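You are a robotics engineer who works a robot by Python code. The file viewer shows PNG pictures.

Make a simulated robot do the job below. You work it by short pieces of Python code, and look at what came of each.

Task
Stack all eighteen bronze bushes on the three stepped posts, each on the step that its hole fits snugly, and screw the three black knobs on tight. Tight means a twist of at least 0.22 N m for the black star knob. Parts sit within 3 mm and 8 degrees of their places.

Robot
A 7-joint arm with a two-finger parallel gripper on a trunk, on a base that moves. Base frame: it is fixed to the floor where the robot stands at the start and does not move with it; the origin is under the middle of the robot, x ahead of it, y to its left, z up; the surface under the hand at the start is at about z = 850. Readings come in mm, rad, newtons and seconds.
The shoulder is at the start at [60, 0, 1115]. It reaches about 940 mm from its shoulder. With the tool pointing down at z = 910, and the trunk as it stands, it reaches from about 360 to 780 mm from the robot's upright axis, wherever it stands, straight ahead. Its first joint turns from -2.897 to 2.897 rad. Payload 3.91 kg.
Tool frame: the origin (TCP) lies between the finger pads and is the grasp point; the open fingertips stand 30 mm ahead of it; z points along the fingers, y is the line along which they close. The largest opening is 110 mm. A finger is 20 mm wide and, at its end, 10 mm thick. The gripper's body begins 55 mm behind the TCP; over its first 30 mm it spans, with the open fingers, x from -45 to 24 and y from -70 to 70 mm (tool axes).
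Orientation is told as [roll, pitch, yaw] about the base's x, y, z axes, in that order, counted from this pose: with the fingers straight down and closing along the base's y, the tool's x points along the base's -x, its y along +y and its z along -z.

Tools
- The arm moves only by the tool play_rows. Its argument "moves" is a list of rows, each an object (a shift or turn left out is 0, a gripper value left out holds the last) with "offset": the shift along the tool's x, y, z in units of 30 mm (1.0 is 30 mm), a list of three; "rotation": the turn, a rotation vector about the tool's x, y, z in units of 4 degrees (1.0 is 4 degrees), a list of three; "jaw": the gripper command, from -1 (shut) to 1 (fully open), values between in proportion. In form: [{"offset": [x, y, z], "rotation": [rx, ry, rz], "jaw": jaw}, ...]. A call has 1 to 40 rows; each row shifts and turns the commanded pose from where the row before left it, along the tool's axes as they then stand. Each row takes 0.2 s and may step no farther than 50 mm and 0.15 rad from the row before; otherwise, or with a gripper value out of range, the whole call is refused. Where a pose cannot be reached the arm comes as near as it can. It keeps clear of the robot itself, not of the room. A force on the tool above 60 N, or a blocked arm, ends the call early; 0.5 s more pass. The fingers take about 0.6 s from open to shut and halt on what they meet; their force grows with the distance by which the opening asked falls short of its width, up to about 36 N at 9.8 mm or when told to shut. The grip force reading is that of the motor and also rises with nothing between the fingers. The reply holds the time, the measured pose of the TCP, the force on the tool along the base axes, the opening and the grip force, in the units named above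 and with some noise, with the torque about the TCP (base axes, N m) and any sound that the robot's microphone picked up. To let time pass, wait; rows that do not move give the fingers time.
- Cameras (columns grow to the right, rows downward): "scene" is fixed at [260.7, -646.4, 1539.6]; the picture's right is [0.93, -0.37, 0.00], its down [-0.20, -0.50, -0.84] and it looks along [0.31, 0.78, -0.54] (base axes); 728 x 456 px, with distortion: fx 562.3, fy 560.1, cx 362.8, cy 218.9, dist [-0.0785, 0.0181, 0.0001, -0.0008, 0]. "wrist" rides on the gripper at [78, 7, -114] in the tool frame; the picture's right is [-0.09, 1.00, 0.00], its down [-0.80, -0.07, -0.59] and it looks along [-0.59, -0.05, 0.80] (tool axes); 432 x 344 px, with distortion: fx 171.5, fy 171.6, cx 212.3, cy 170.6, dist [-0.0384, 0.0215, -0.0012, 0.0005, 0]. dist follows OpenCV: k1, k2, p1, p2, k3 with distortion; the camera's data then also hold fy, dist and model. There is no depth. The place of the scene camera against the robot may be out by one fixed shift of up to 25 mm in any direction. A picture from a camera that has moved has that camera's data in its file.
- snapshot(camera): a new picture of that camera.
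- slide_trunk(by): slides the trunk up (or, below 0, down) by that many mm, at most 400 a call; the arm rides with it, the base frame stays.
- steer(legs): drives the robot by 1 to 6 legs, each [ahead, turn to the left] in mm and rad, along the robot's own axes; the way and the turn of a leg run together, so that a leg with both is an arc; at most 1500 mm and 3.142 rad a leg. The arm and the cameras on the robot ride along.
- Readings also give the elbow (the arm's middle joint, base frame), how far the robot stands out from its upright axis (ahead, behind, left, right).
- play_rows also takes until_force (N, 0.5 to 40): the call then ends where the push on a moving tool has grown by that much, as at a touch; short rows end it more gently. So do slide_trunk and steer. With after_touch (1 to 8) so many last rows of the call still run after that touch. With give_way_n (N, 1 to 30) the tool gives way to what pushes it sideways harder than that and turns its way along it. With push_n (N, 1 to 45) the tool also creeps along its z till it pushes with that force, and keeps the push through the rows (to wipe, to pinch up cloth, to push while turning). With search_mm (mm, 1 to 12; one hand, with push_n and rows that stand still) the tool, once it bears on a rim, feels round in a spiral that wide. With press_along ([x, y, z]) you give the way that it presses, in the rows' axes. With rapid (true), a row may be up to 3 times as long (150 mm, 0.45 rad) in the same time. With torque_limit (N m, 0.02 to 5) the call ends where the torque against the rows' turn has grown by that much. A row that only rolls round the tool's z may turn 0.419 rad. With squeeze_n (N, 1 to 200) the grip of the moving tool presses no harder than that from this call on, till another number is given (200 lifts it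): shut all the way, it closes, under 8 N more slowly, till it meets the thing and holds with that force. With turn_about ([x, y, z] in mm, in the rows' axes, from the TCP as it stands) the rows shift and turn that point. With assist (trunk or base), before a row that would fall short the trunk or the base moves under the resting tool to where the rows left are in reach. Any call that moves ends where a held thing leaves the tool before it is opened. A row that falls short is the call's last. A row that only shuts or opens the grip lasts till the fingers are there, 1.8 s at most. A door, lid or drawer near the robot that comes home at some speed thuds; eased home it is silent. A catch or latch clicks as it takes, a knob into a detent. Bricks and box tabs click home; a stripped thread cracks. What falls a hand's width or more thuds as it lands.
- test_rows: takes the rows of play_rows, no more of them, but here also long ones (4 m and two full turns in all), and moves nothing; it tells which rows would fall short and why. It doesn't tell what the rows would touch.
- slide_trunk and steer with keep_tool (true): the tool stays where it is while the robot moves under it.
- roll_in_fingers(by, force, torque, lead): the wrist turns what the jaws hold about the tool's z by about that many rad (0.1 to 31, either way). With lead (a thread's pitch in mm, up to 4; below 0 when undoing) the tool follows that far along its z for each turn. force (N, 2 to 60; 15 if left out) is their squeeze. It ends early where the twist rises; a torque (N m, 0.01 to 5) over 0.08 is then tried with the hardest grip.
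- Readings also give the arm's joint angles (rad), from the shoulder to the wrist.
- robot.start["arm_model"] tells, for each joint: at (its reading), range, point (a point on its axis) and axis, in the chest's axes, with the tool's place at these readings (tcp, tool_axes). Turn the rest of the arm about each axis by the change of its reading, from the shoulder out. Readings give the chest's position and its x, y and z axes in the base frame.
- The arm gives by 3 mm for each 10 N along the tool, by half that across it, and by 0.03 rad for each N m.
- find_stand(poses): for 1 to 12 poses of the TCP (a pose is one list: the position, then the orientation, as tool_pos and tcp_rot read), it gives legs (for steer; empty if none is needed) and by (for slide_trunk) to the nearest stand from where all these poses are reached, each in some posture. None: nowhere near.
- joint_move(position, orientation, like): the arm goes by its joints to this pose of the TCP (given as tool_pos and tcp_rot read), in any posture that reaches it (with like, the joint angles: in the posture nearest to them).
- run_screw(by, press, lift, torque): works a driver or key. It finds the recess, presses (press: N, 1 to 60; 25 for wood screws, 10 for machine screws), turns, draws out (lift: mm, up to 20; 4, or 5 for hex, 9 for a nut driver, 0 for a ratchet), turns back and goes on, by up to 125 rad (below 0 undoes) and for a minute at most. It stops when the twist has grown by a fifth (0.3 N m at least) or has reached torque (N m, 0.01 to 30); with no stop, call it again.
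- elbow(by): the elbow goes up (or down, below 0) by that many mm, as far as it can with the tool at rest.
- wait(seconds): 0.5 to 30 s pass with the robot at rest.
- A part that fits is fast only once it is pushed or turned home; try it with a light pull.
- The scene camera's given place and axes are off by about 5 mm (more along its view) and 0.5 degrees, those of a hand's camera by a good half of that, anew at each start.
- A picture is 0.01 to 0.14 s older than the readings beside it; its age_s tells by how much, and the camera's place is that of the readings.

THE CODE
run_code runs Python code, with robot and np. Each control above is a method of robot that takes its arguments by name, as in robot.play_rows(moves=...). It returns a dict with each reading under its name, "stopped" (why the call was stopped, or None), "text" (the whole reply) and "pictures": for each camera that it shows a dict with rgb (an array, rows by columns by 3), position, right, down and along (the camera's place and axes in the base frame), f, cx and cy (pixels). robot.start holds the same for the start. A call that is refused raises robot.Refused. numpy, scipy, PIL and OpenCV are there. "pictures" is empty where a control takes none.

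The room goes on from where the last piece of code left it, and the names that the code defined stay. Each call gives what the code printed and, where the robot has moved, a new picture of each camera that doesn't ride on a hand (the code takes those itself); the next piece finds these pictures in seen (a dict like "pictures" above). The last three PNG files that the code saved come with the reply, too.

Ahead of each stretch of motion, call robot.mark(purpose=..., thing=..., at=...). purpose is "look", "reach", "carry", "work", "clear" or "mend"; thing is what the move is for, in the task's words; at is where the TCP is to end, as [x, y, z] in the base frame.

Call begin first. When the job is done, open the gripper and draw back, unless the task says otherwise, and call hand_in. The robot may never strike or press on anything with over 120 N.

Request:
begin()

```text
The code runs in /workdir/runs/start0.
time: 0.0
tool_pos: [399.4, 101.6, 1222.6]
tcp_rot: [0.001, 0.0, 0.0]
contact_force: [-0.2, 0.3, -0.5]
ft_torque: [0.0, -0.01, 0.0]
opening: 110.4
gripper_force: 0.1
joint angles: [-0.134, -0.079, 0.145, 1.95, 0.012, 1.269, 0.276]
elbow: [66.8, 6.0, 1497.1]
trunk travel left (down, up): [-560.0, 50.0]
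robot x, y, heading: [-3.8, 0.1, 0.0]
stands out: [447.0, 250.0, 258.0, 258.0]
chest position: [-1.1, 0.3, 1114.1]
chest axes: [[1.0, 0.0, 0.0], [0.0, 1.0, -0.0001], [0.0, 0.0001, 1.0]]
at 0 s; pictures: scene
```

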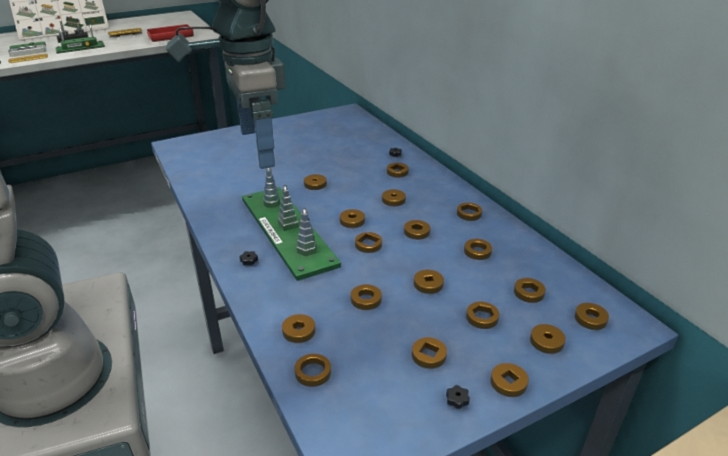

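```python
import cv2, json
from PIL import Image
print(robot.start.keys())
for k,v in robot.start.items():
    if k not in('pictures',): print(k, v)
s=robot.snapshot(camera='scene'); w=robot.snapshot(camera='wrist')
print(s['text']); 
for r in (s,w):
  for k,p in r['pictures'].items():
    print(k,{a:b for a,b in p.items() if a!='rgb'})
S0=s['pictures']['scene']; W0=w['pictures']['wrist']
Image.fromarray(S0['rgb']).resize((728*2,456*2),Image.LANCZOS).save('s.png')
Image.fromarray(W0['rgb']).resize((432*3,344*3),Image.LANCZOS).save('w.png')
```

```text
dict_keys(['stopped', 'text', 'time', 'tool_pos', 'tcp_rot', 'contact_force', 'ft_torque', 'opening', 'gripper_force', 'joint angles', 'elbow', 'trunk travel left (down, up)', 'robot x, y, heading', 'stands out', 'chest position', 'chest axes', 'pictures', 'arm_model'])
stopped None
text time: 0.0
tool_pos: [399.4, 101.6, 1222.6]
tcp_rot: [0.001, 0.0, 0.0]
contact_force: [-0.2, 0.3, -0.5]
ft_torque: [0.0, -0.01, 0.0]
opening: 110.4
gripper_force: 0.1
joint angles: [-0.134, -0.079, 0.145, 1.95, 0.012, 1.269, 0.276]
elbow: [66.8, 6.0, 1497.1]
trunk travel left (down, up): [-560.0, 50.0]
robot x, y, heading: [-3.8, 0.1, 0.0]
stands out: [447.0, 250.0, 258.0, 258.0]
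chest position: [-1.1, 0.3, 1114.1]
chest axes: [[1.0, 0.0, 0.0], [0.0, 1.0, -0.0001], [0.0, 0.0001, 1.0]]
time 0.0
tool_pos [399.4, 101.6, 1222.6]
tcp_rot [0.001, 0.0, 0.0]
contact_force [-0.2, 0.3, -0.5]
ft_torque [0.0, -0.01, 0.0]
opening 110.4
gripper_force 0.1
joint angles [-0.134, -0.079, 0.145, 1.95, 0.012, 1.269, 0.276]
elbow [66.8, 6.0, 1497.1]
trunk travel left (down, up) [-560.0, 50.0]
robot x, y, heading [-3.8, 0.1, 0.0]
stands out [447.0, 250.0, 258.0, 258.0]
chest position [-1.1, 0.3, 1114.1]
chest axes [[1.0, 0.0, 0.0], [0.0, 1.0, -0.0001], [0.0, 0.0001, 1.0]]
arm_model {'at': [-0.13439, -0.07767, 0.14539, 1.95023, 0.01187, 1.26833, 0.27576], 'range': [[-2.86234, 2.86234], [-1.46608, 2.05949], [-2.56563, 2.56563], [0.03491, 2.56563], [-2.86234, 2.86234], [-2.00713, 2.00713], [-3.00197, 3.00197]], 'point': [[60.0, -0.1, -159.9], [60.0, -0.1, 0.1], [51.2, -1.3, 113.7], [66.9, 6.3, 381.8], [180.5, 38.9, 384.5], [399.1, 100.8, 313.7], [399.1, 100.8, 243.7]], 'axis': [[0.0, 0.0001, -1.0], [-0.134, 0.991, 0.0001], [-0.077, -0.0105, 0.997], [-0.2758, 0.9612, -0.0112], [0.9185, 0.2601, -0.2978], [-0.2724, 0.9622, 0.0001], [0.0, 0.0001, -1.0]], 'slides': [False, False, False, False, False, False, False], 'tcp': [399.1, 100.9, 108.7], 'tool_axes': [[-1.0, -0.0001, 0.0], [-0.0001, 1.0, 0.0001], [0.0, 0.0001, -1.0]]}
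taken
scene {'position': array([ 260.7, -646.4, 1539.6]), 'right': array([ 0.9295, -0.3688,  0.    ]), 'down': array([-0.1982, -0.4995, -0.8433]), 'along': array([ 0.3111,  0.7839, -0.5374]), 'f': 562.3, 'cx': 362.8, 'cy': 218.9, 'fy': 560.1, 'dist': array([-0.0785,  0.0181,  0.0001, -0.0008,  0.    ]), 'model': 'radial', 'age_s': 0.122}
wrist {'position': array([ 321.4,  106.6, 1335.9]), 'right': array([ 8.680e-02,  9.962e-01, -6.000e-04]), 'down': array([ 0.8008, -0.0695,  0.5949]), 'along': array([ 0.5926, -0.0521, -0.8038]), 'f': 171.5, 'cx': 212.3, 'cy': 170.6, 'fy': 171.6, 'dist': array([-0.0384,  0.0215, -0.0012,  0.0005,  0.    ]), 'model': 'radial', 'age_s': 0.129}
at 0 s; pictures: s.png, w.png
```

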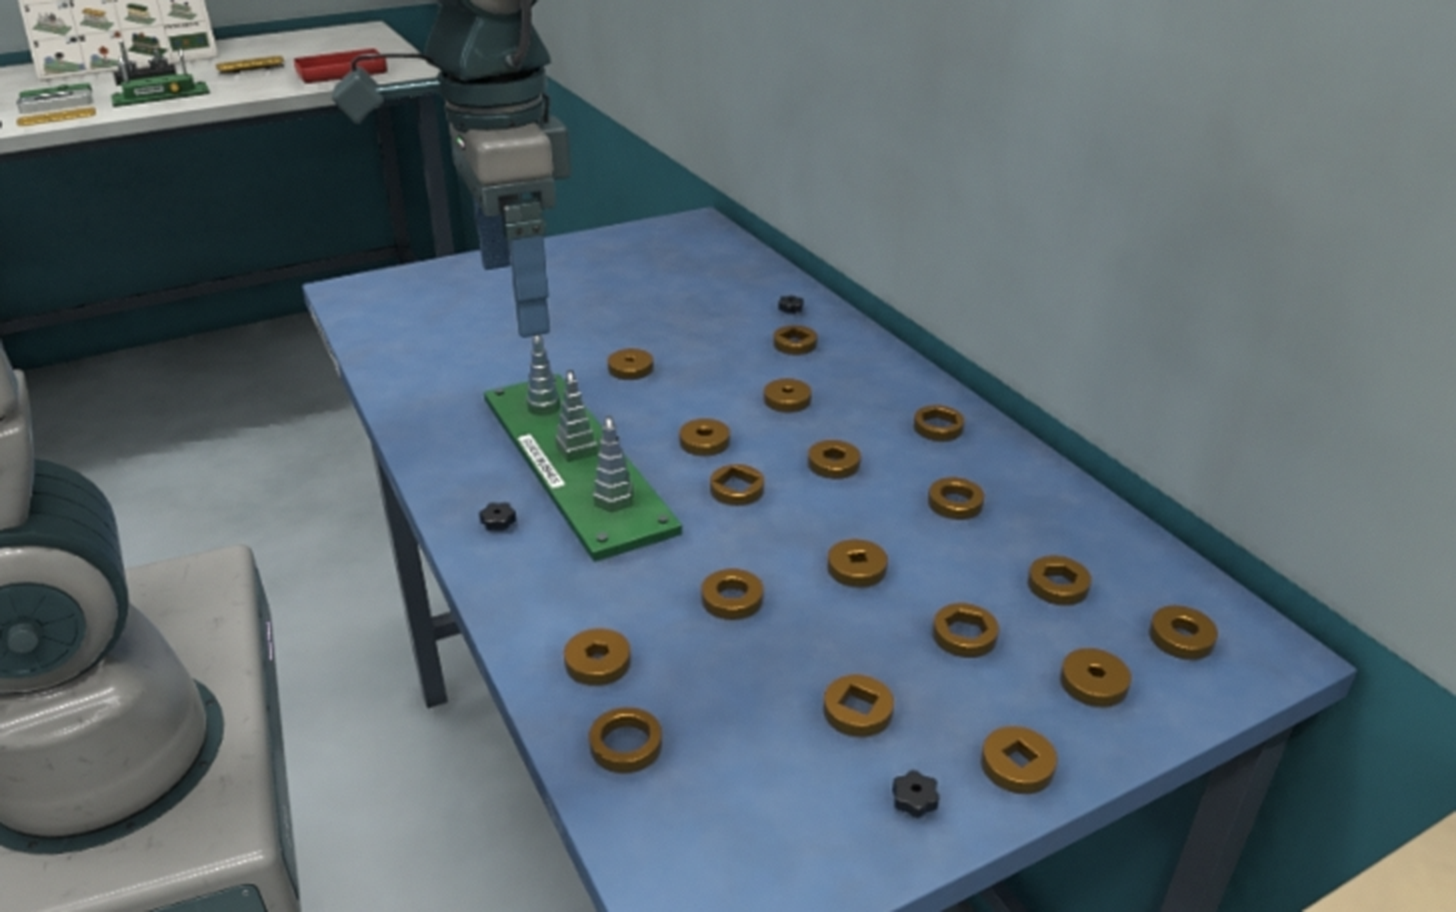

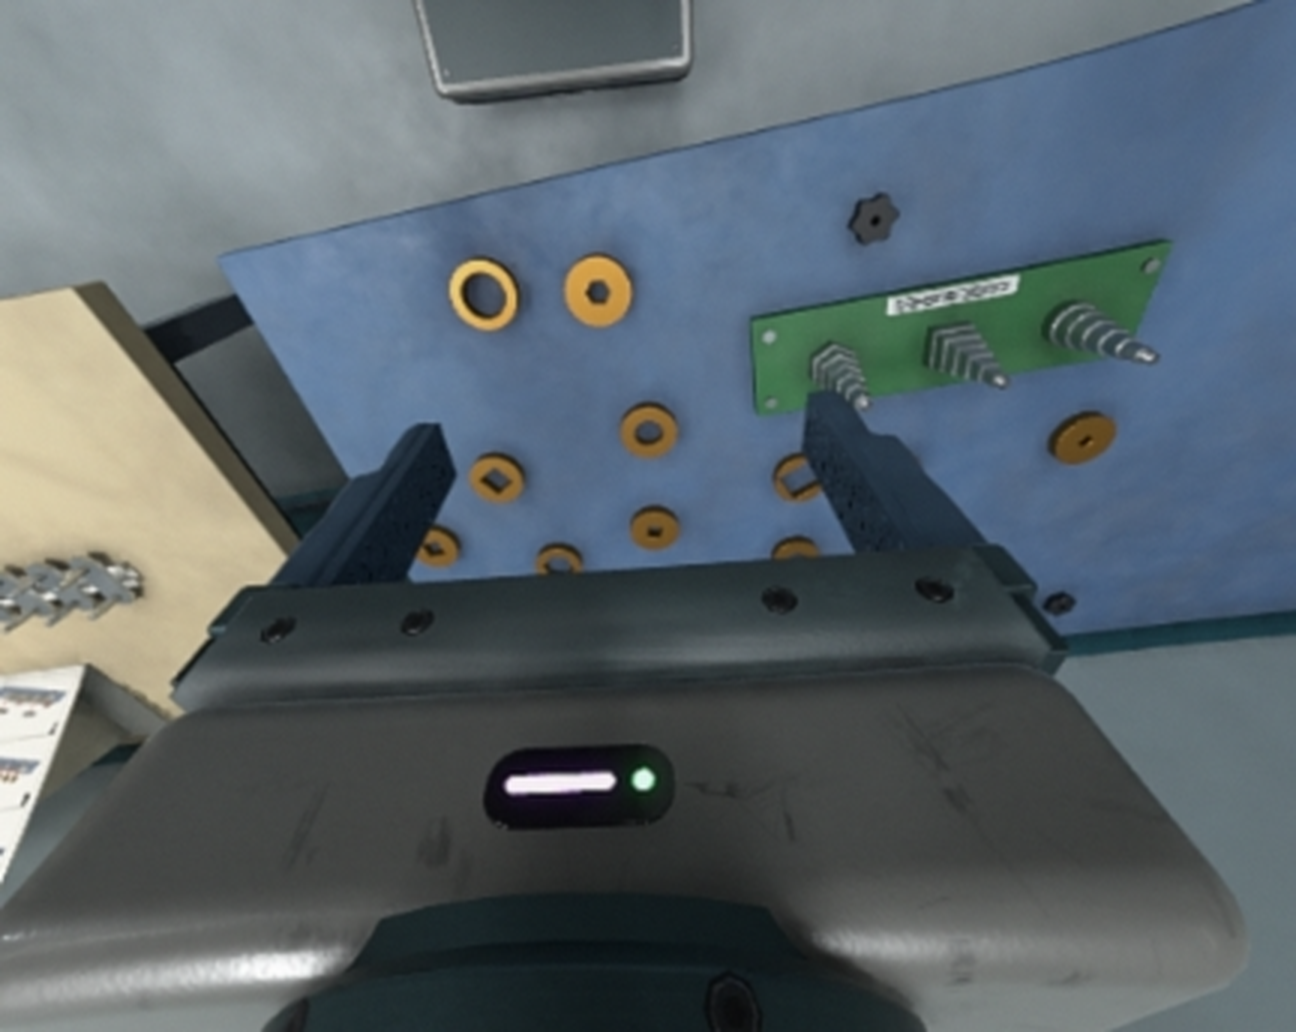

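```python
import time
from scipy.spatial.transform import Rotation as Rot
def snap(cam,n=6):
    acc=None
    for i in range(n):
        r=robot.snapshot(camera=cam); p=r['pictures'][cam]
        if acc is None: acc=p['rgb'].astype(np.float32); P=[p]
        else: acc+=p['rgb']; P.append(p)
    q=dict(p); q['rgb']=acc/n
    for k in('position','right','down','along'): q[k]=np.mean([x[k] for x in P],0)
    return q
def camR(p):
    M=np.array([p['right'],p['down'],p['along']],float)
    U,_,Vt=np.linalg.svd(M); return U@Vt
def Kof(p): return np.array([[p['f'],0,p['cx']],[0,p['fy'],p['cy']],[0,0,1.]])
def proj(p,X):
    X=np.asarray(X,float); sh=X.shape[:-1]
    c=(X.reshape(-1,3)-p['position'])@camR(p).T
    x=c[:,0]/c[:,2]; y=c[:,1]/c[:,2]; k1,k2,p1,p2,k3=p['dist']; r2=x*x+y*y
    d=1+k1*r2+k2*r2*r2+k3*r2**3
    xd=x*d+2*p1*x*y+p2*(r2+2*x*x); yd=y*d+p1*(r2+2*y*y)+2*p2*x*y
    return np.stack([p['f']*xd+p['cx'],p['fy']*yd+p['cy']],-1).reshape(*sh,2)
def ray(p,uv):
    uv=np.asarray(uv,float).reshape(-1,1,2)
    n=cv2.undistortPointsIter(uv,Kof(p),np.array(p['dist'],float),None,None,(3,50,1e-9)).reshape(-1,2)
    d=np.c_[n,np.ones(len(n))]@camR(p); return d/np.linalg.norm(d,axis=1)[:,None]
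def unproj(p,uv,z):
    d=ray(p,uv); t=(z-p['position'][2])/d[:,2]; return p['position']+d*t[:,None]
def rect(p,x0,x1,y0,y1,z,s=2,interp=cv2.INTER_CUBIC):
    # rows: x decreasing (ahead=up), cols: y decreasing (left=left)
    xs=np.arange(x1,x0,-1/s); ys=np.arange(y1,y0,-1/s)
    X,Y=np.meshgrid(xs,ys,indexing='ij'); uv=proj(p,np.stack([X,Y,np.full_like(X,z)],-1)).astype(np.float32)
    return cv2.remap(p['rgb'].astype(np.float32),uv[...,0],uv[...,1],interp)
def save(im,name): Image.fromarray(np.clip(im,0,255).astype(np.uint8)).save(name)
def crop(p,u0,u1,v0,v1,s):
    return cv2.resize(np.asarray(p['rgb'],np.float32)[v0:v1,u0:u1],None,fx=s,fy=s,interpolation=cv2.INTER_CUBIC)
t=time.time()
S0=snap('scene',12); W0=snap('wrist',12); print(time.time()-t)
save(rect(S0,250,950,-250,650,862,1.6),'a.png')
save(crop(S0,230,350,155,285,8),'b.png')
save(crop(W0,240,400,60,160,8),'c.png')
print(W0['position'])
```

```text
6.376199007034302
[ 321.4  106.6 1335.9]
at 0 s; pictures: a.png, b.png, c.png
```

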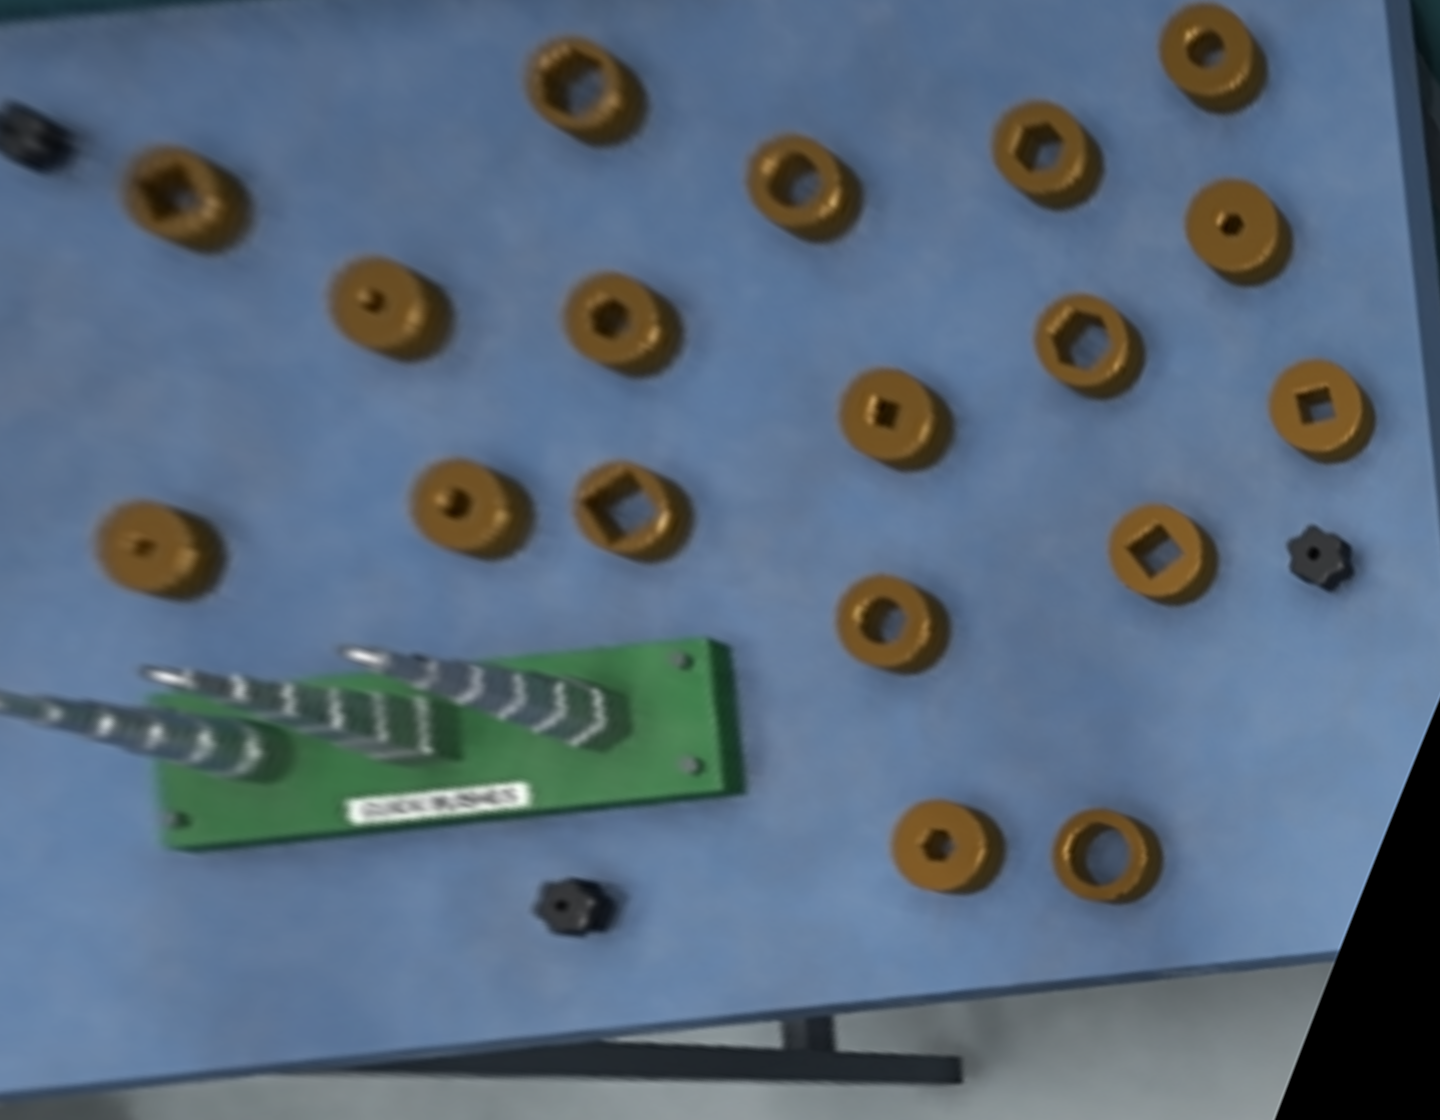

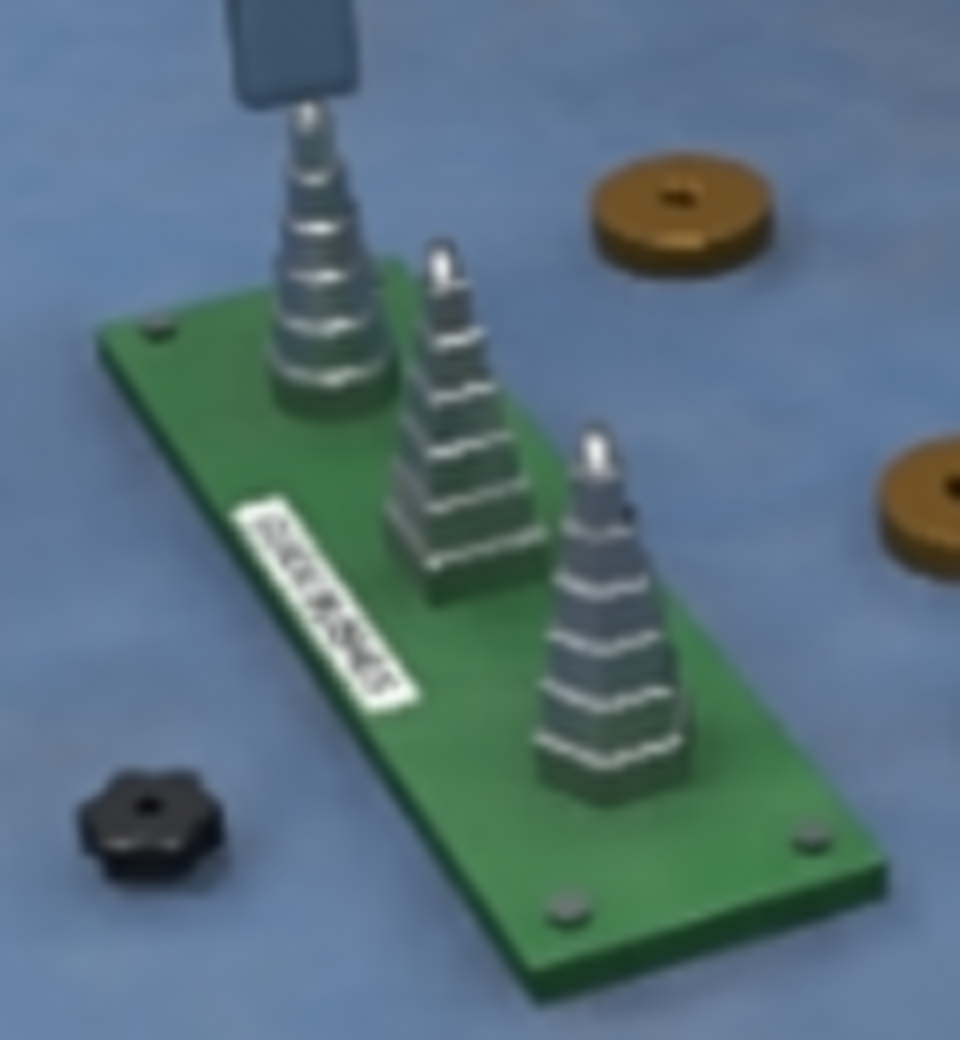

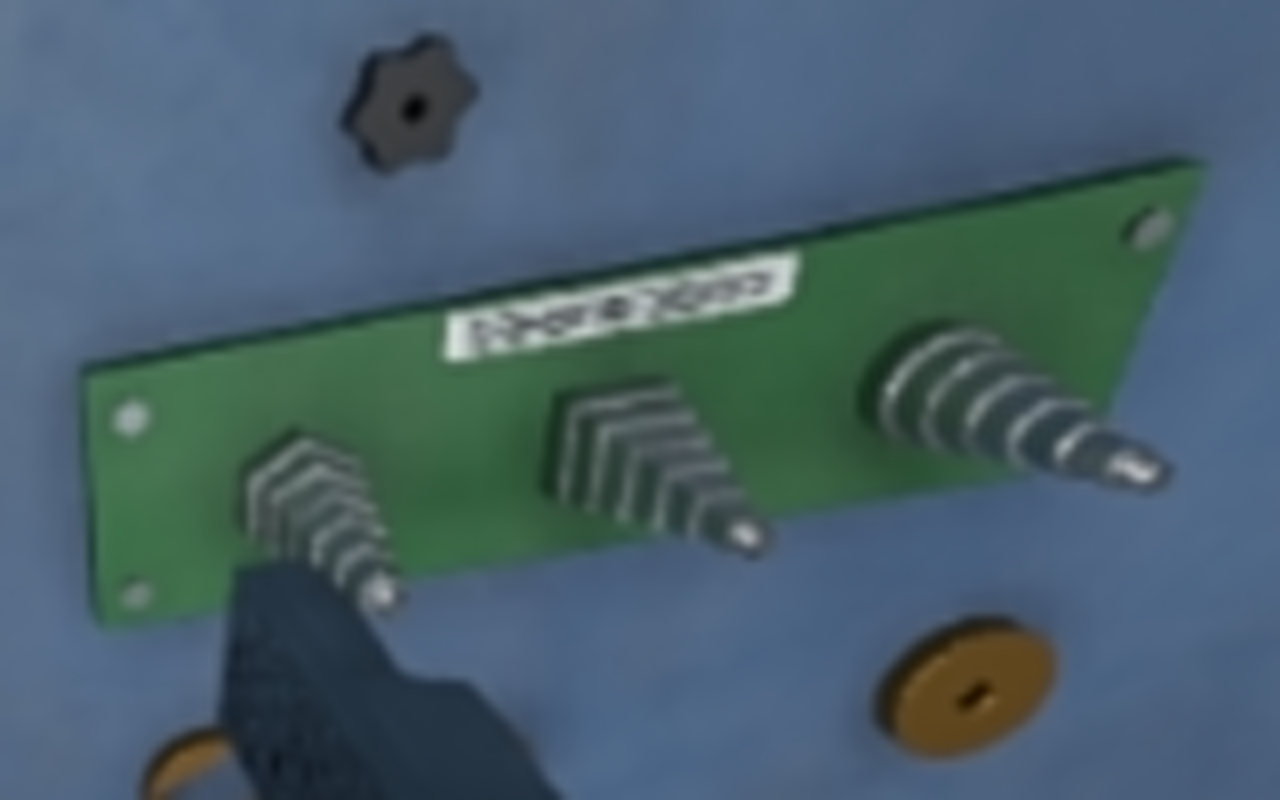

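```python
px={'R1':(1100,853),'R2':(792,178),'R3':(883,620),'R4':(1205,48),'R5':(455,502),'R6':(372,298),
'H1':(572,82),'H2':(1080,338),'H3':(1038,147),'H4':(609,317),'H5':(938,845),'H6':(1231,224),
'Q1':(619,505),'Q2':(168,190),'Q3':(1155,550),'Q4':(1316,405),'Q5':(885,412),'Q6':(140,545),
'K1':(561,905),'K2':(1314,553),'K3':(22,130)}
B0={k:np.array([950-v[1]/1.6,650-v[0]/1.6]) for k,v in px.items()}
rows=[];rows2=[]
for sh in 'RHQ':
    rows.append(np.hstack([rect(S0,B0[sh+str(i)][0]-40,B0[sh+str(i)][0]+40,B0[sh+str(i)][1]-40,B0[sh+str(i)][1]+40,862,3.2,cv2.INTER_LANCZOS4)[:256,:256] for i in range(1,7)]))
    r=[]
    for i in range(1,7):
        u,v=np.round(proj(S0,[*B0[sh+str(i)],862])).astype(int)
        r.append(crop(S0,u-22,u+22,v-18,v+22,6))
    rows2.append(np.hstack(r))
save(np.vstack(rows)*1.4,'a.png'); save(np.vstack(rows2)*1.4,'b.png')
save(crop(S0,150,330,0,180,6)*1.4,'c.png')
print({k:v.round() for k,v in B0.items()})
a=robot.snapshot(camera='scene')['pictures']['scene']['rgb'].astype(float); print((a-S0['rgb']).std())
a=robot.snapshot(camera='wrist')['pictures']['wrist']['rgb'].astype(float); print((a-W0['rgb']).std())
```

```text
{'R1': array([417., -38.]), 'R2': array([839., 155.]), 'R3': array([562.,  98.]), 'R4': array([ 920., -103.]), 'R5': array([636., 366.]), 'R6': array([764., 418.]), 'H1': array([899., 292.]), 'H2': array([739., -25.]), 'H3': array([858.,   1.]), 'H4': array([752., 269.]), 'H5': array([422.,  64.]), 'H6': array([ 810., -119.]), 'Q1': array([634., 263.]), 'Q2': array([831., 545.]), 'Q3': array([606., -72.]), 'Q4': array([ 697., -172.]), 'Q5': array([692.,  97.]), 'Q6': array([609., 562.]), 'K1': array([384., 299.]), 'K2': array([ 604., -171.]), 'K3': array([869., 636.])}
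0.8140816332738754
0.80986469636234
at 0 s; pictures: a.png, b.png, c.png
```

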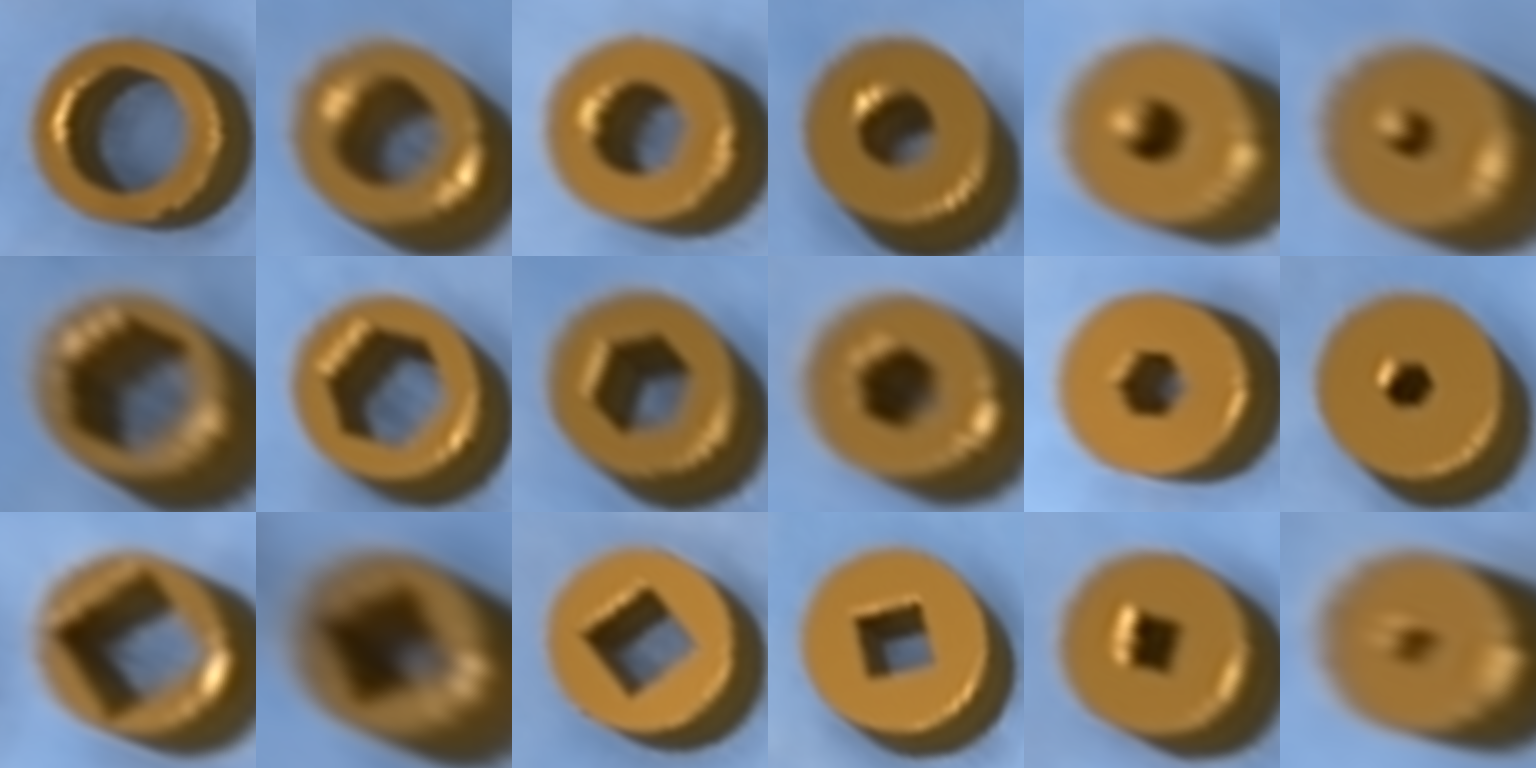

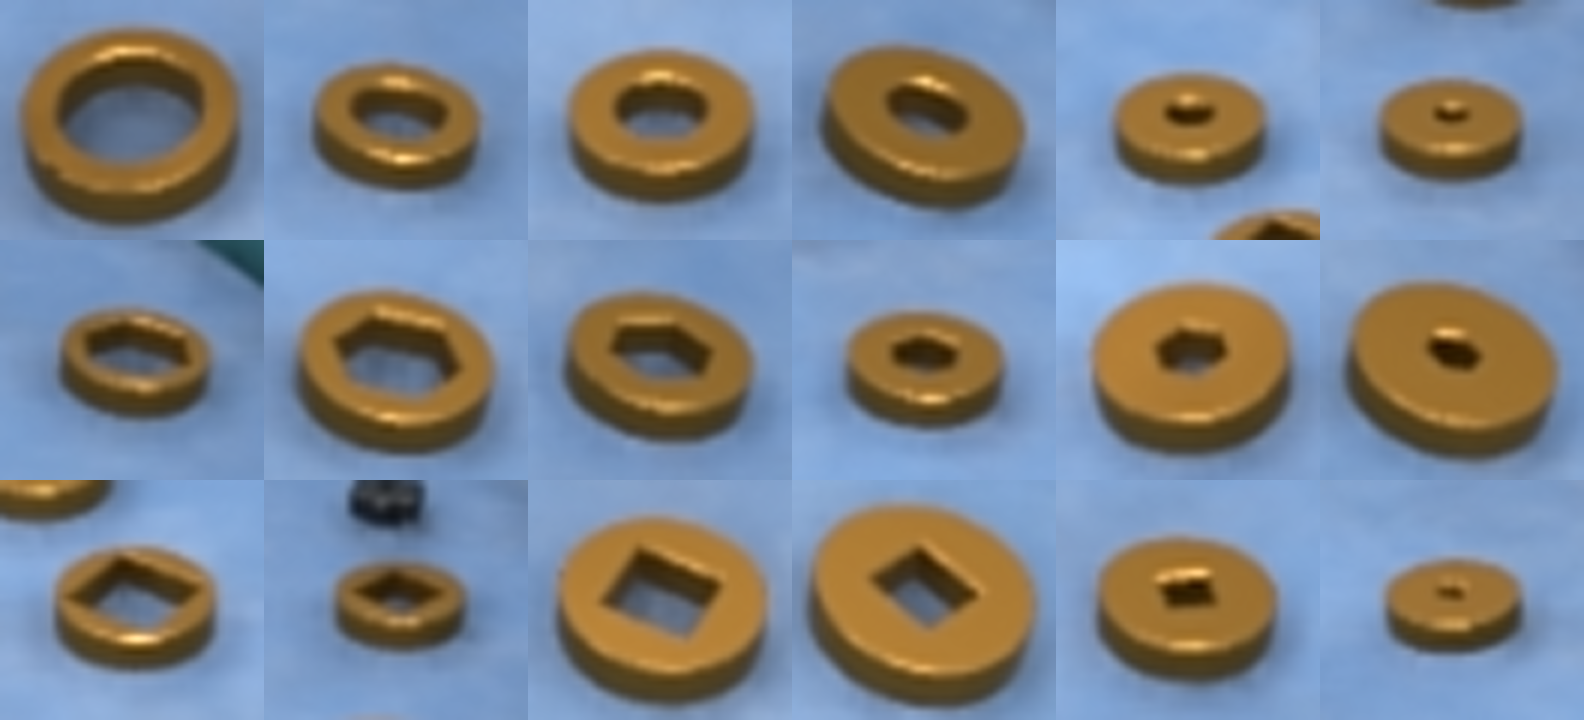

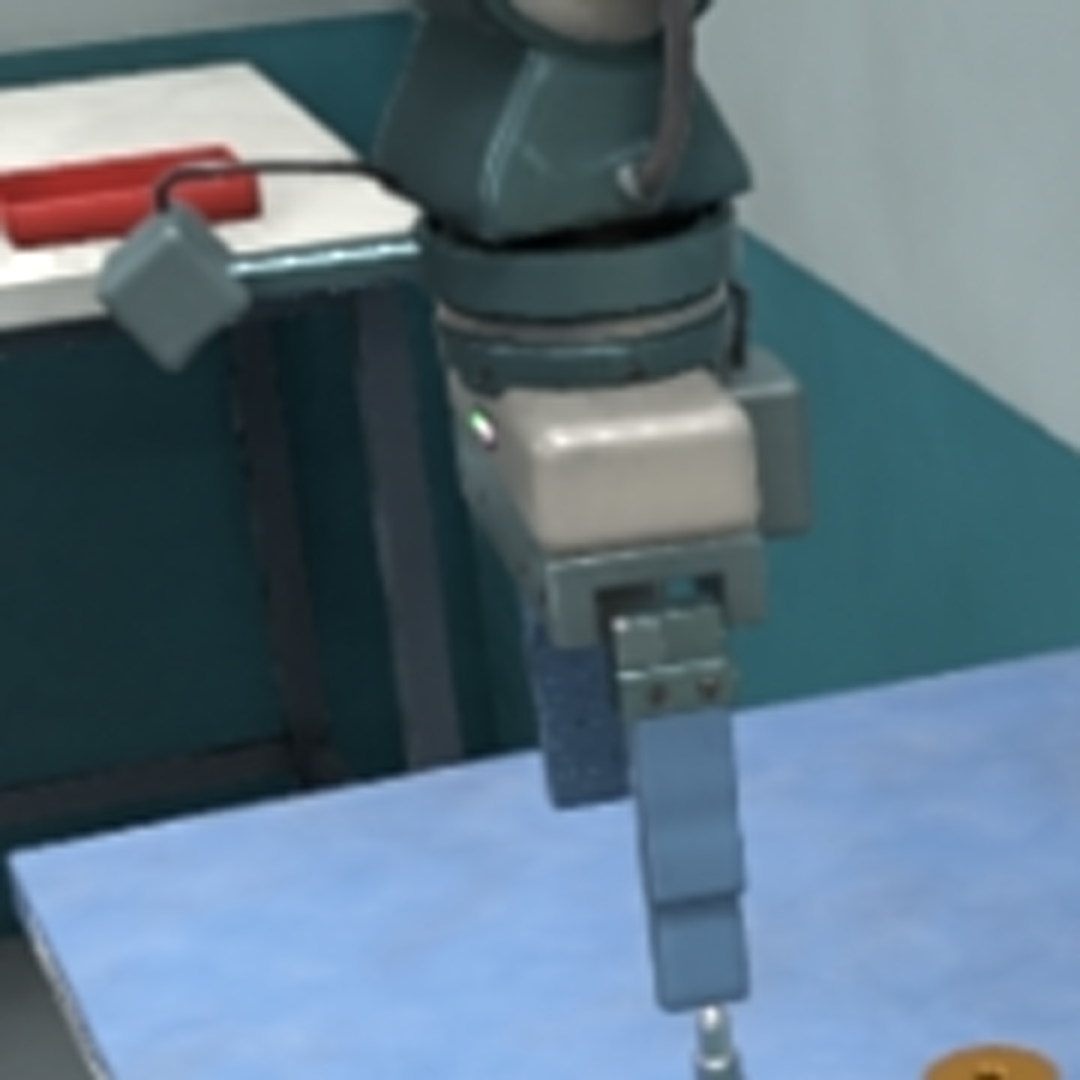

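```python
r=robot.snapshot(camera='wrist'); print({k:v for k,v in r.items() if k!='pictures'})
print([m for m in dir(robot) if not m.startswith('_')])
from scipy.ndimage import map_coordinates, gaussian_filter
from scipy.optimize import least_squares
from scipy.spatial import ConvexHull
def samp(im,uv,order=1):
    if im.ndim==2: return map_coordinates(im,[uv[...,1],uv[...,0]],order=order,mode='nearest')
    return np.stack([samp(im[...,c],uv,order) for c in range(im.shape[2])],-1)
u,v=np.round(proj(S0,[*B0['H5'],862])).astype(int)
print(S0['rgb'][v-18:v+24,u+6].round().astype(int).tolist())
print(W0['rgb'][80:114,204].round().astype(int).tolist())
m=lambda p:p['rgb'][...,2]-0.27*p['rgb'][...,0]
save(cv2.resize(m(S0)[140:420,230:630],None,fx=3.5,fy=3.5,interpolation=cv2.INTER_CUBIC)*1.5+30,'a.png')
save(crop(W0,130,300,70,200,8),'b.png')
```

```text
{'stopped': None, 'text': 'taken', 'taken': ''}
['Refused', 'start']
[[106, 130, 163], [105, 129, 162], [104, 128, 160], [105, 129, 161], [105, 129, 161], [108, 130, 159], [115, 127, 147], [117, 113, 113], [115, 94, 70], [121, 89, 48], [125, 90, 40], [126, 89, 38], [126, 89, 38], [125, 88, 38], [124, 89, 40], [120, 87, 41], [112, 82, 39], [101, 73, 33], [88, 61, 23], [98, 69, 30], [116, 86, 43], [121, 87, 41], [120, 86, 38], [121, 86, 37], [120, 85, 36], [120, 85, 36], [121, 85, 36], [123, 88, 39], [127, 96, 51], [94, 70, 32], [62, 46, 17], [54, 43, 19], [52, 43, 23], [49, 43, 30], [54, 55, 53], [70, 79, 91], [80, 95, 117], [82, 100, 128], [82, 103, 133], [82, 104, 135], [84, 106, 138], [87, 110, 143]]
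[[80, 99, 124], [78, 96, 121], [75, 92, 117], [75, 91, 115], [77, 89, 109], [76, 79, 86], [81, 68, 50], [152, 123, 76], [196, 155, 87], [203, 155, 76], [202, 152, 70], [200, 150, 67], [199, 149, 67], [196, 147, 67], [195, 147, 69], [192, 147, 73], [187, 143, 74], [185, 142, 74], [187, 143, 74], [188, 143, 71], [190, 143, 67], [189, 141, 64], [188, 140, 63], [187, 139, 62], [185, 137, 63], [182, 138, 70], [170, 136, 85], [136, 118, 96], [98, 100, 106], [88, 103, 125], [84, 105, 133], [84, 105, 134], [84, 105, 134], [84, 106, 133]]
at 0 s; pictures: a.png, b.png
```

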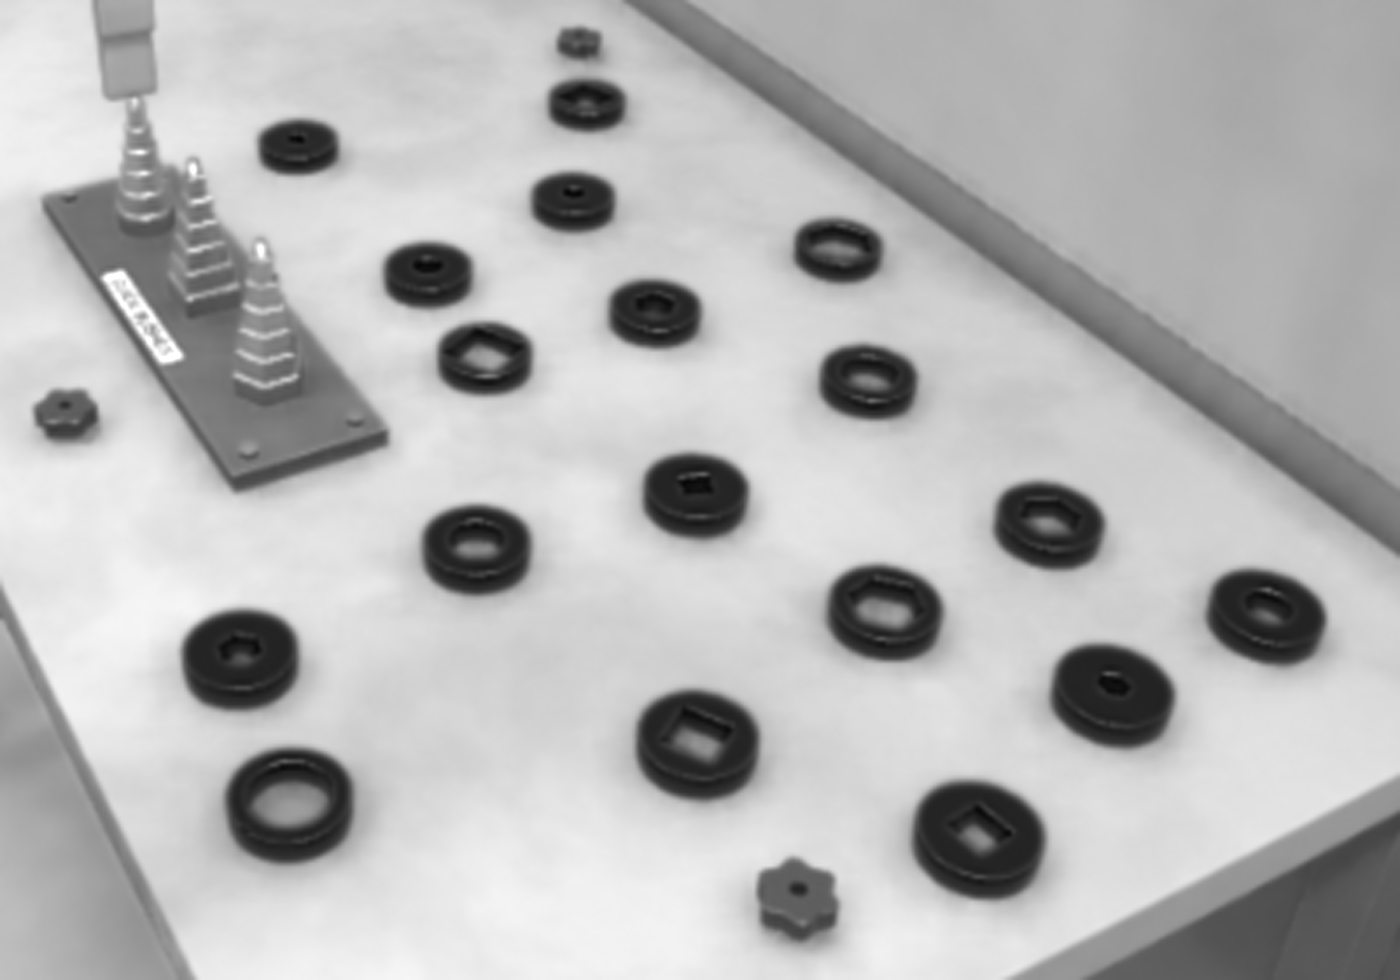

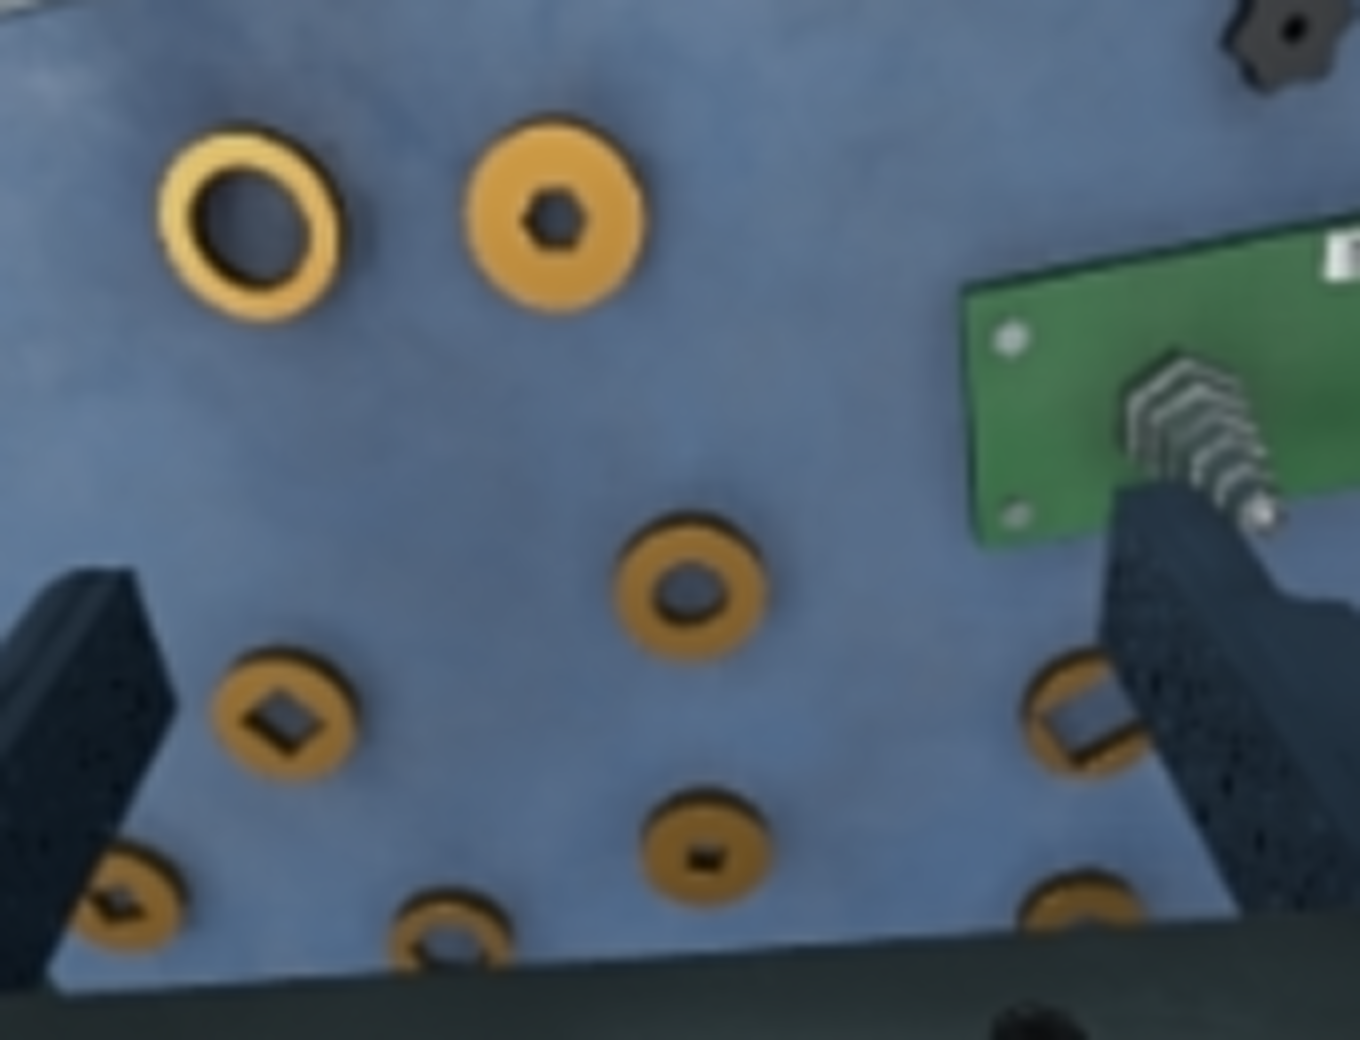

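```python
def matte(p,k=0.32): return p['rgb'][...,2]-k*p['rgb'][...,0]
def cyl_contour(p,c,z0,z1,R,n=72):
    a=np.linspace(0,2*np.pi,180,endpoint=False)
    P=np.vstack([np.c_[c[0]+R*np.cos(a),c[1]+R*np.sin(a),np.full(180,z)] for z in(z0,z1)])
    uv=proj(p,P); h=uv[ConvexHull(uv).vertices]; h=np.vstack([h,h[:1]])
    s=np.r_[0,np.cumsum(np.linalg.norm(np.diff(h,axis=0),axis=1))]; t=np.linspace(0,s[-1],n,endpoint=False)
    q=np.c_[np.interp(t,s,h[:,0]),np.interp(t,s,h[:,1])]
    tg=np.roll(q,-1,0)-np.roll(q,1,0); tg/=np.linalg.norm(tg,axis=1)[:,None]
    nr=np.c_[tg[:,1],-tg[:,0]]
    if ((q-q.mean(0))*nr).sum()<0: nr=-nr
    return q,nr
def edges(M,q,nr,w=3,ming=12,sign=1):
    t=np.arange(-w-1,w+1.01,0.1)
    pr=samp(M,q[:,None,:]+t[None,:,None]*nr[:,None,:],3)
    g=sign*(pr[:,14:]-pr[:,:-14])/1.4; tt=t[7:-7]
    i=g.argmax(1); gm=g.max(1); ok=(gm>ming)&(i>1)&(i<len(tt)-2)
    return q+tt[i][:,None]*nr,ok,gm
def sil_res(p,uv,c,z0,z1,R):
    A=unproj(p,uv,z0)[:,:2]-c[:2]; B=unproj(p,uv,z1)[:,:2]-c[:2]; d=B-A
    t=np.clip(-(A*d).sum(1)/((d*d).sum(1)+1e-9),0,1)
    return np.linalg.norm(A+t[:,None]*d,axis=1)-R
def fit_sil(p,c,z0,z1,R,ws=(6,3,2),freeR=False):
    M=matte(p); c=np.array(c[:2],float)
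    for w in ws:
        q,nr=cyl_contour(p,c,z0,z1,R); e,ok,g=edges(M,q,nr,w)
        ok&=(samp(M,e+2.5*nr)>45)&(samp(M,e-2.5*nr)<25); e=e[ok]
        s=least_squares(lambda x:sil_res(p,e,x,z0,z1,R),c,loss='soft_l1',f_scale=0.5); c=s.x
    return c,e,sil_res(p,e,c,z0,z1,R)
ES={};EW={};CS={};CW={}
names=[s+str(i) for s in 'RHQ' for i in range(1,7)]
for k in names:
    CS[k],ES[k],r=fit_sil(S0,B0[k],849,862,29); print(k,CS[k].round(1),len(r),r.mean().round(2),r.std().round(2))
for k in ['R1','H5','R3','Q3','Q5','Q6','Q1','Q4']:
    CW[k],EW[k],r=fit_sil(W0,B0[k],849,862,29,ws=(9,6,3,2)); print(k,CW[k].round(1),(CW[k]-CS[k]).round(1),len(r),r.mean().round(2),r.std().round(2))
```

```text
R1 [416.  -36.7] 72 -0.14 0.23
R2 [837.3 154.4] 72 -0.25 0.37
R3 [562.2  98.6] 72 -0.2 0.28
R4 [ 919.5 -103.3] 72 -0.17 0.3
R5 [634.9 363.9] 72 -0.02 0.55
R6 [761.2 415.1] 72 -0.13 0.59
H1 [898.5 292.4] 72 0.15 0.72
H2 [737.6 -25.5] 72 -0.17 0.25
H3 [858.2   1.1] 72 -0.15 0.31
H4 [751.3 268.7] 72 -0.23 0.33
H5 [421.8  63.8] 72 -0.15 0.3
H6 [ 809.6 -119.6] 72 -0.16 0.26
Q1 [633.3 262.3] 72 -0.11 0.45
Q2 [830.2 543.7] 72 -0.11 0.68
Q3 [606.2 -71.9] 72 -0.17 0.27
Q4 [ 696.7 -172. ] 72 -0.16 0.22
Q5 [691.5  96.5] 72 -0.17 0.34
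Q6 [608.9 560.3] 72 -0.12 0.54
R1 [425.8 -31.1] [9.9 5.6] 3 0.0 0.0
H5 [428.3  62.9] [ 6.5 -0.9] 58 0.55 1.93
R3 [569.7  95.4] [ 7.5 -3.2] 72 -0.06 0.59
Q3 [613.5 -75.6] [ 7.3 -3.7] 72 -0.12 0.68
Q5 [699.   92.8] [ 7.5 -3.7] 72 -0.63 0.42
Q6 [618.3 553.1] [ 9.4 -7.2] 72 -0.69 0.28
Q1 [641.8 258.2] [ 8.4 -4.1] 40 -0.47 0.65
Q4 [ 703.8 -177.2] [ 7.1 -5.2] 47 -0.34 0.69
at 0 s; pictures: none, as the robot has not moved
```

```python
def isbronze(rgb): return (rgb[...,2]<0.62*rgb[...,0])&(rgb[...,1]<0.95*rgb[...,0])
def fit_sil(p,c,z0,z1,R,ws=(6,3,2)):
    M=matte(p); c=np.array(c[:2],float)
    for w in ws:
        q,nr=cyl_contour(p,c,z0,z1,R); e,ok,g=edges(M,q,nr,w,8)
        ok&=(samp(M,e+2.5*nr)>55)&isbronze(samp(p['rgb'],e-2.0*nr)); e=e[ok]
        s=least_squares(lambda x:sil_res(p,e,x,z0,z1,R),c,loss='soft_l1',f_scale=0.5); c=s.x
    return c,e,sil_res(p,e,c,z0,z1,R)
for k in ['R1','H5','R3','Q3','Q5','Q6','Q1','Q4']:
    CW[k],EW[k],r=fit_sil(W0,CS[k]+[7,-3],849,862,29,ws=(3,2,2)); print(k,CW[k].round(1),(CW[k]-CS[k]).round(1),len(r),r.mean().round(2),r.std().round(2))
def corr(p,d):
    # d[:3]: shift in camera axes, d[3:]: rotvec in camera axes
    q=dict(p); M=camR(p); q['position']=p['position']+d[:3]@M
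    M2=Rot.from_rotvec(d[3:6]).as_matrix().T@M
    q['right'],q['down'],q['along']=M2; return q
def tri(obs):
    A=np.zeros((3,3));b=np.zeros(3)
    for p,uv in obs:
        d=ray(p,uv)[0]; P=np.eye(3)-np.outer(d,d); A+=P; b+=P@p['position']
    X=np.linalg.solve(A,b); return X,[ (proj(p,X)-uv).round(2) for p,uv in obs]
cs=lambda u,v:np.array([230+(u+.5)/8-.5,155+(v+.5)/8-.5]); cw=lambda u,v:np.array([240+(u+.5)/8-.5,60+(v+.5)/8-.5])
feat={'b1':(cs(568,907),cw(130,417)),'b2':(cs(811,834),cw(136,595)),'b3':(cs(157,323),cw(1152,228)),
'tH':(cs(596,432),cw(385,598)),'tQ':(cs(441,247),cw(753,541)),'tR':(cs(307,101),cw(1150,473)),'K1':(cs(149,805),cw(414,108)),
'c1':(cs(537,972),cw(86,378)),'c2':(cs(885,864),cw(103,632)),'c3':(cs(97,331),cw(1210,163))}
cf=lambda u,v:np.array([150+(u+.5)/6-.5,(v+.5)/6-.5])
T0=np.array([399.,101.,1222.6])
fing=[(T0+[-10,-65,-30],cf(660,1010)),(T0+[10,-65,-30],cf(750,997)),(T0+[-10,55,-30],cf(553,808))]
def res(x):
    ds,dw=x[:6],x[6:12]; z0,h,R=x[12:15]; C=x[15:51].reshape(-1,2); F=x[51:].reshape(-1,3)
    s=corr(S0,ds); w=corr(W0,dw); r=[]
    for i,k in enumerate(names):
        r.append(sil_res(s,ES[k],C[i],z0,z0+h,R)/0.8)
        if k in EW: r.append(sil_res(w,EW[k],C[i],z0,z0+h,R)/1.0)
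    for i,k in enumerate(feat): r+= [(proj(s,F[i])-feat[k][0])/0.5,(proj(w,F[i])-feat[k][1])/0.5]
    for X,uv in fing: r.append((proj(s,X)-uv)/1.0)
    r+=[ds[:3]/12,ds[3:]/0.008,dw[:3]/2.5,dw[3:]/0.004,[(z0-850)/5]]
    return np.concatenate(r)
x0=np.r_[np.zeros(12),850,13,29,np.ravel([CS[k] for k in names]),np.ravel([tri([(S0,a),(W0,b)])[0] for a,b in feat.values()])]
sol=least_squares(res,x0,loss='soft_l1',x_scale='jac'); x=sol.x
np.set_printoptions(suppress=True,precision=3,linewidth=160)
print(x[:15]); DS=x[:6].copy(); DW=x[6:12].copy()
C={k:x[15+2*i:17+2*i].copy() for i,k in enumerate(names)}; print({k:v.round(1) for k,v in C.items()})
F={k:x[51+3*i:54+3*i] for i,k in enumerate(feat)}
for k in F: print(k,F[k].round(1),tri([(corr(S0,DS),feat[k][0]),(corr(W0,DW),feat[k][1])])[1])
print([proj(corr(S0,DS),X)-uv for X,uv in fing])
```

```text
R1 [425.3 -38. ] [ 9.3 -1.3] 56 1.72 1.56
H5 [428.1  62.8] [ 6.3 -1. ] 72 0.79 1.92
R3 [569.7  95.4] [ 7.5 -3.2] 72 -0.06 0.59
Q3 [613.5 -75.6] [ 7.3 -3.7] 72 -0.13 0.67
Q5 [699.1  92.8] [ 7.6 -3.7] 72 -0.59 0.42
Q6 [618.3 553.1] [ 9.4 -7.2] 72 -0.69 0.28
Q1 [641.9 258.2] [ 8.5 -4.1] 42 -0.49 0.66
Q4 [ 703.8 -177.1] [ 7.1 -5.2] 47 -0.34 0.69
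[ -48.257  -35.198  294.446   -0.005    0.003    0.002  -90.668    0.211   46.739   -0.009    0.008   -0.    1044.513    7.086   15.079]
{'R1': array([397.1, -60.4]), 'R2': array([619. ,  38.5]), 'R3': array([474.1,  10. ]), 'R4': array([662.4, -96.9]), 'R5': array([512.6, 148.7]), 'R6': array([578.9, 175.1]), 'H1': array([651.1, 110.5]), 'H2': array([566.6, -55.5]), 'H3': array([630.1, -41.9]), 'H4': array([573.7,  98.6]), 'H5': array([400. ,  -7.7]), 'H6': array([ 604.5, -105.2]), 'Q1': array([511.8,  95.6]), 'Q2': array([615.2, 241.7]), 'Q3': array([497.2, -79.5]), 'Q4': array([ 545. , -132.4]), 'Q5': array([542.3,   8.7]), 'Q6': array([499.1, 251.2])}
b1 [ 426.    70.4 1054. ] [array([-0.05,  0.03]), array([0.  , 0.04])]
b2 [ 460.5   73.9 1053.9] [array([ 0.1 , -0.07]), array([-0.01, -0.08])]
b3 [ 408.4  237.5 1054.6] [array([-0.09,  0.04]), array([-0.03,  0.11])]
tH [ 441.4  100.1 1105.4] [array([-0.97,  0.74]), array([0.08, 1.03])]
tQ [ 435.3  153.8 1106.1] [array([-0.67,  0.5 ]), array([0.03, 0.78])]
tR [ 430.5  212.1 1101.7] [array([-0.21,  0.16]), array([-0.  ,  0.27])]
K1 [ 380.2  112.  1054.4] [array([-0.03,  0.01]), array([-0.  ,  0.03])]
c1 [ 419.4   62.9 1050.8] [array([-0.03,  0.01]), array([0.  , 0.02])]
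c2 [ 469.    68.6 1050.3] [array([ 0.39, -0.3 ]), array([-0.04, -0.33])]
c3 [ 400.   244.4 1051.3] [array([ 0., -0.]), array([ 0., -0.])]
[array([0.078, 2.062]), array([8.399, 0.067]), array([ -9.154, -15.96 ])]
at 0 s; pictures: none, as the robot has not moved
```

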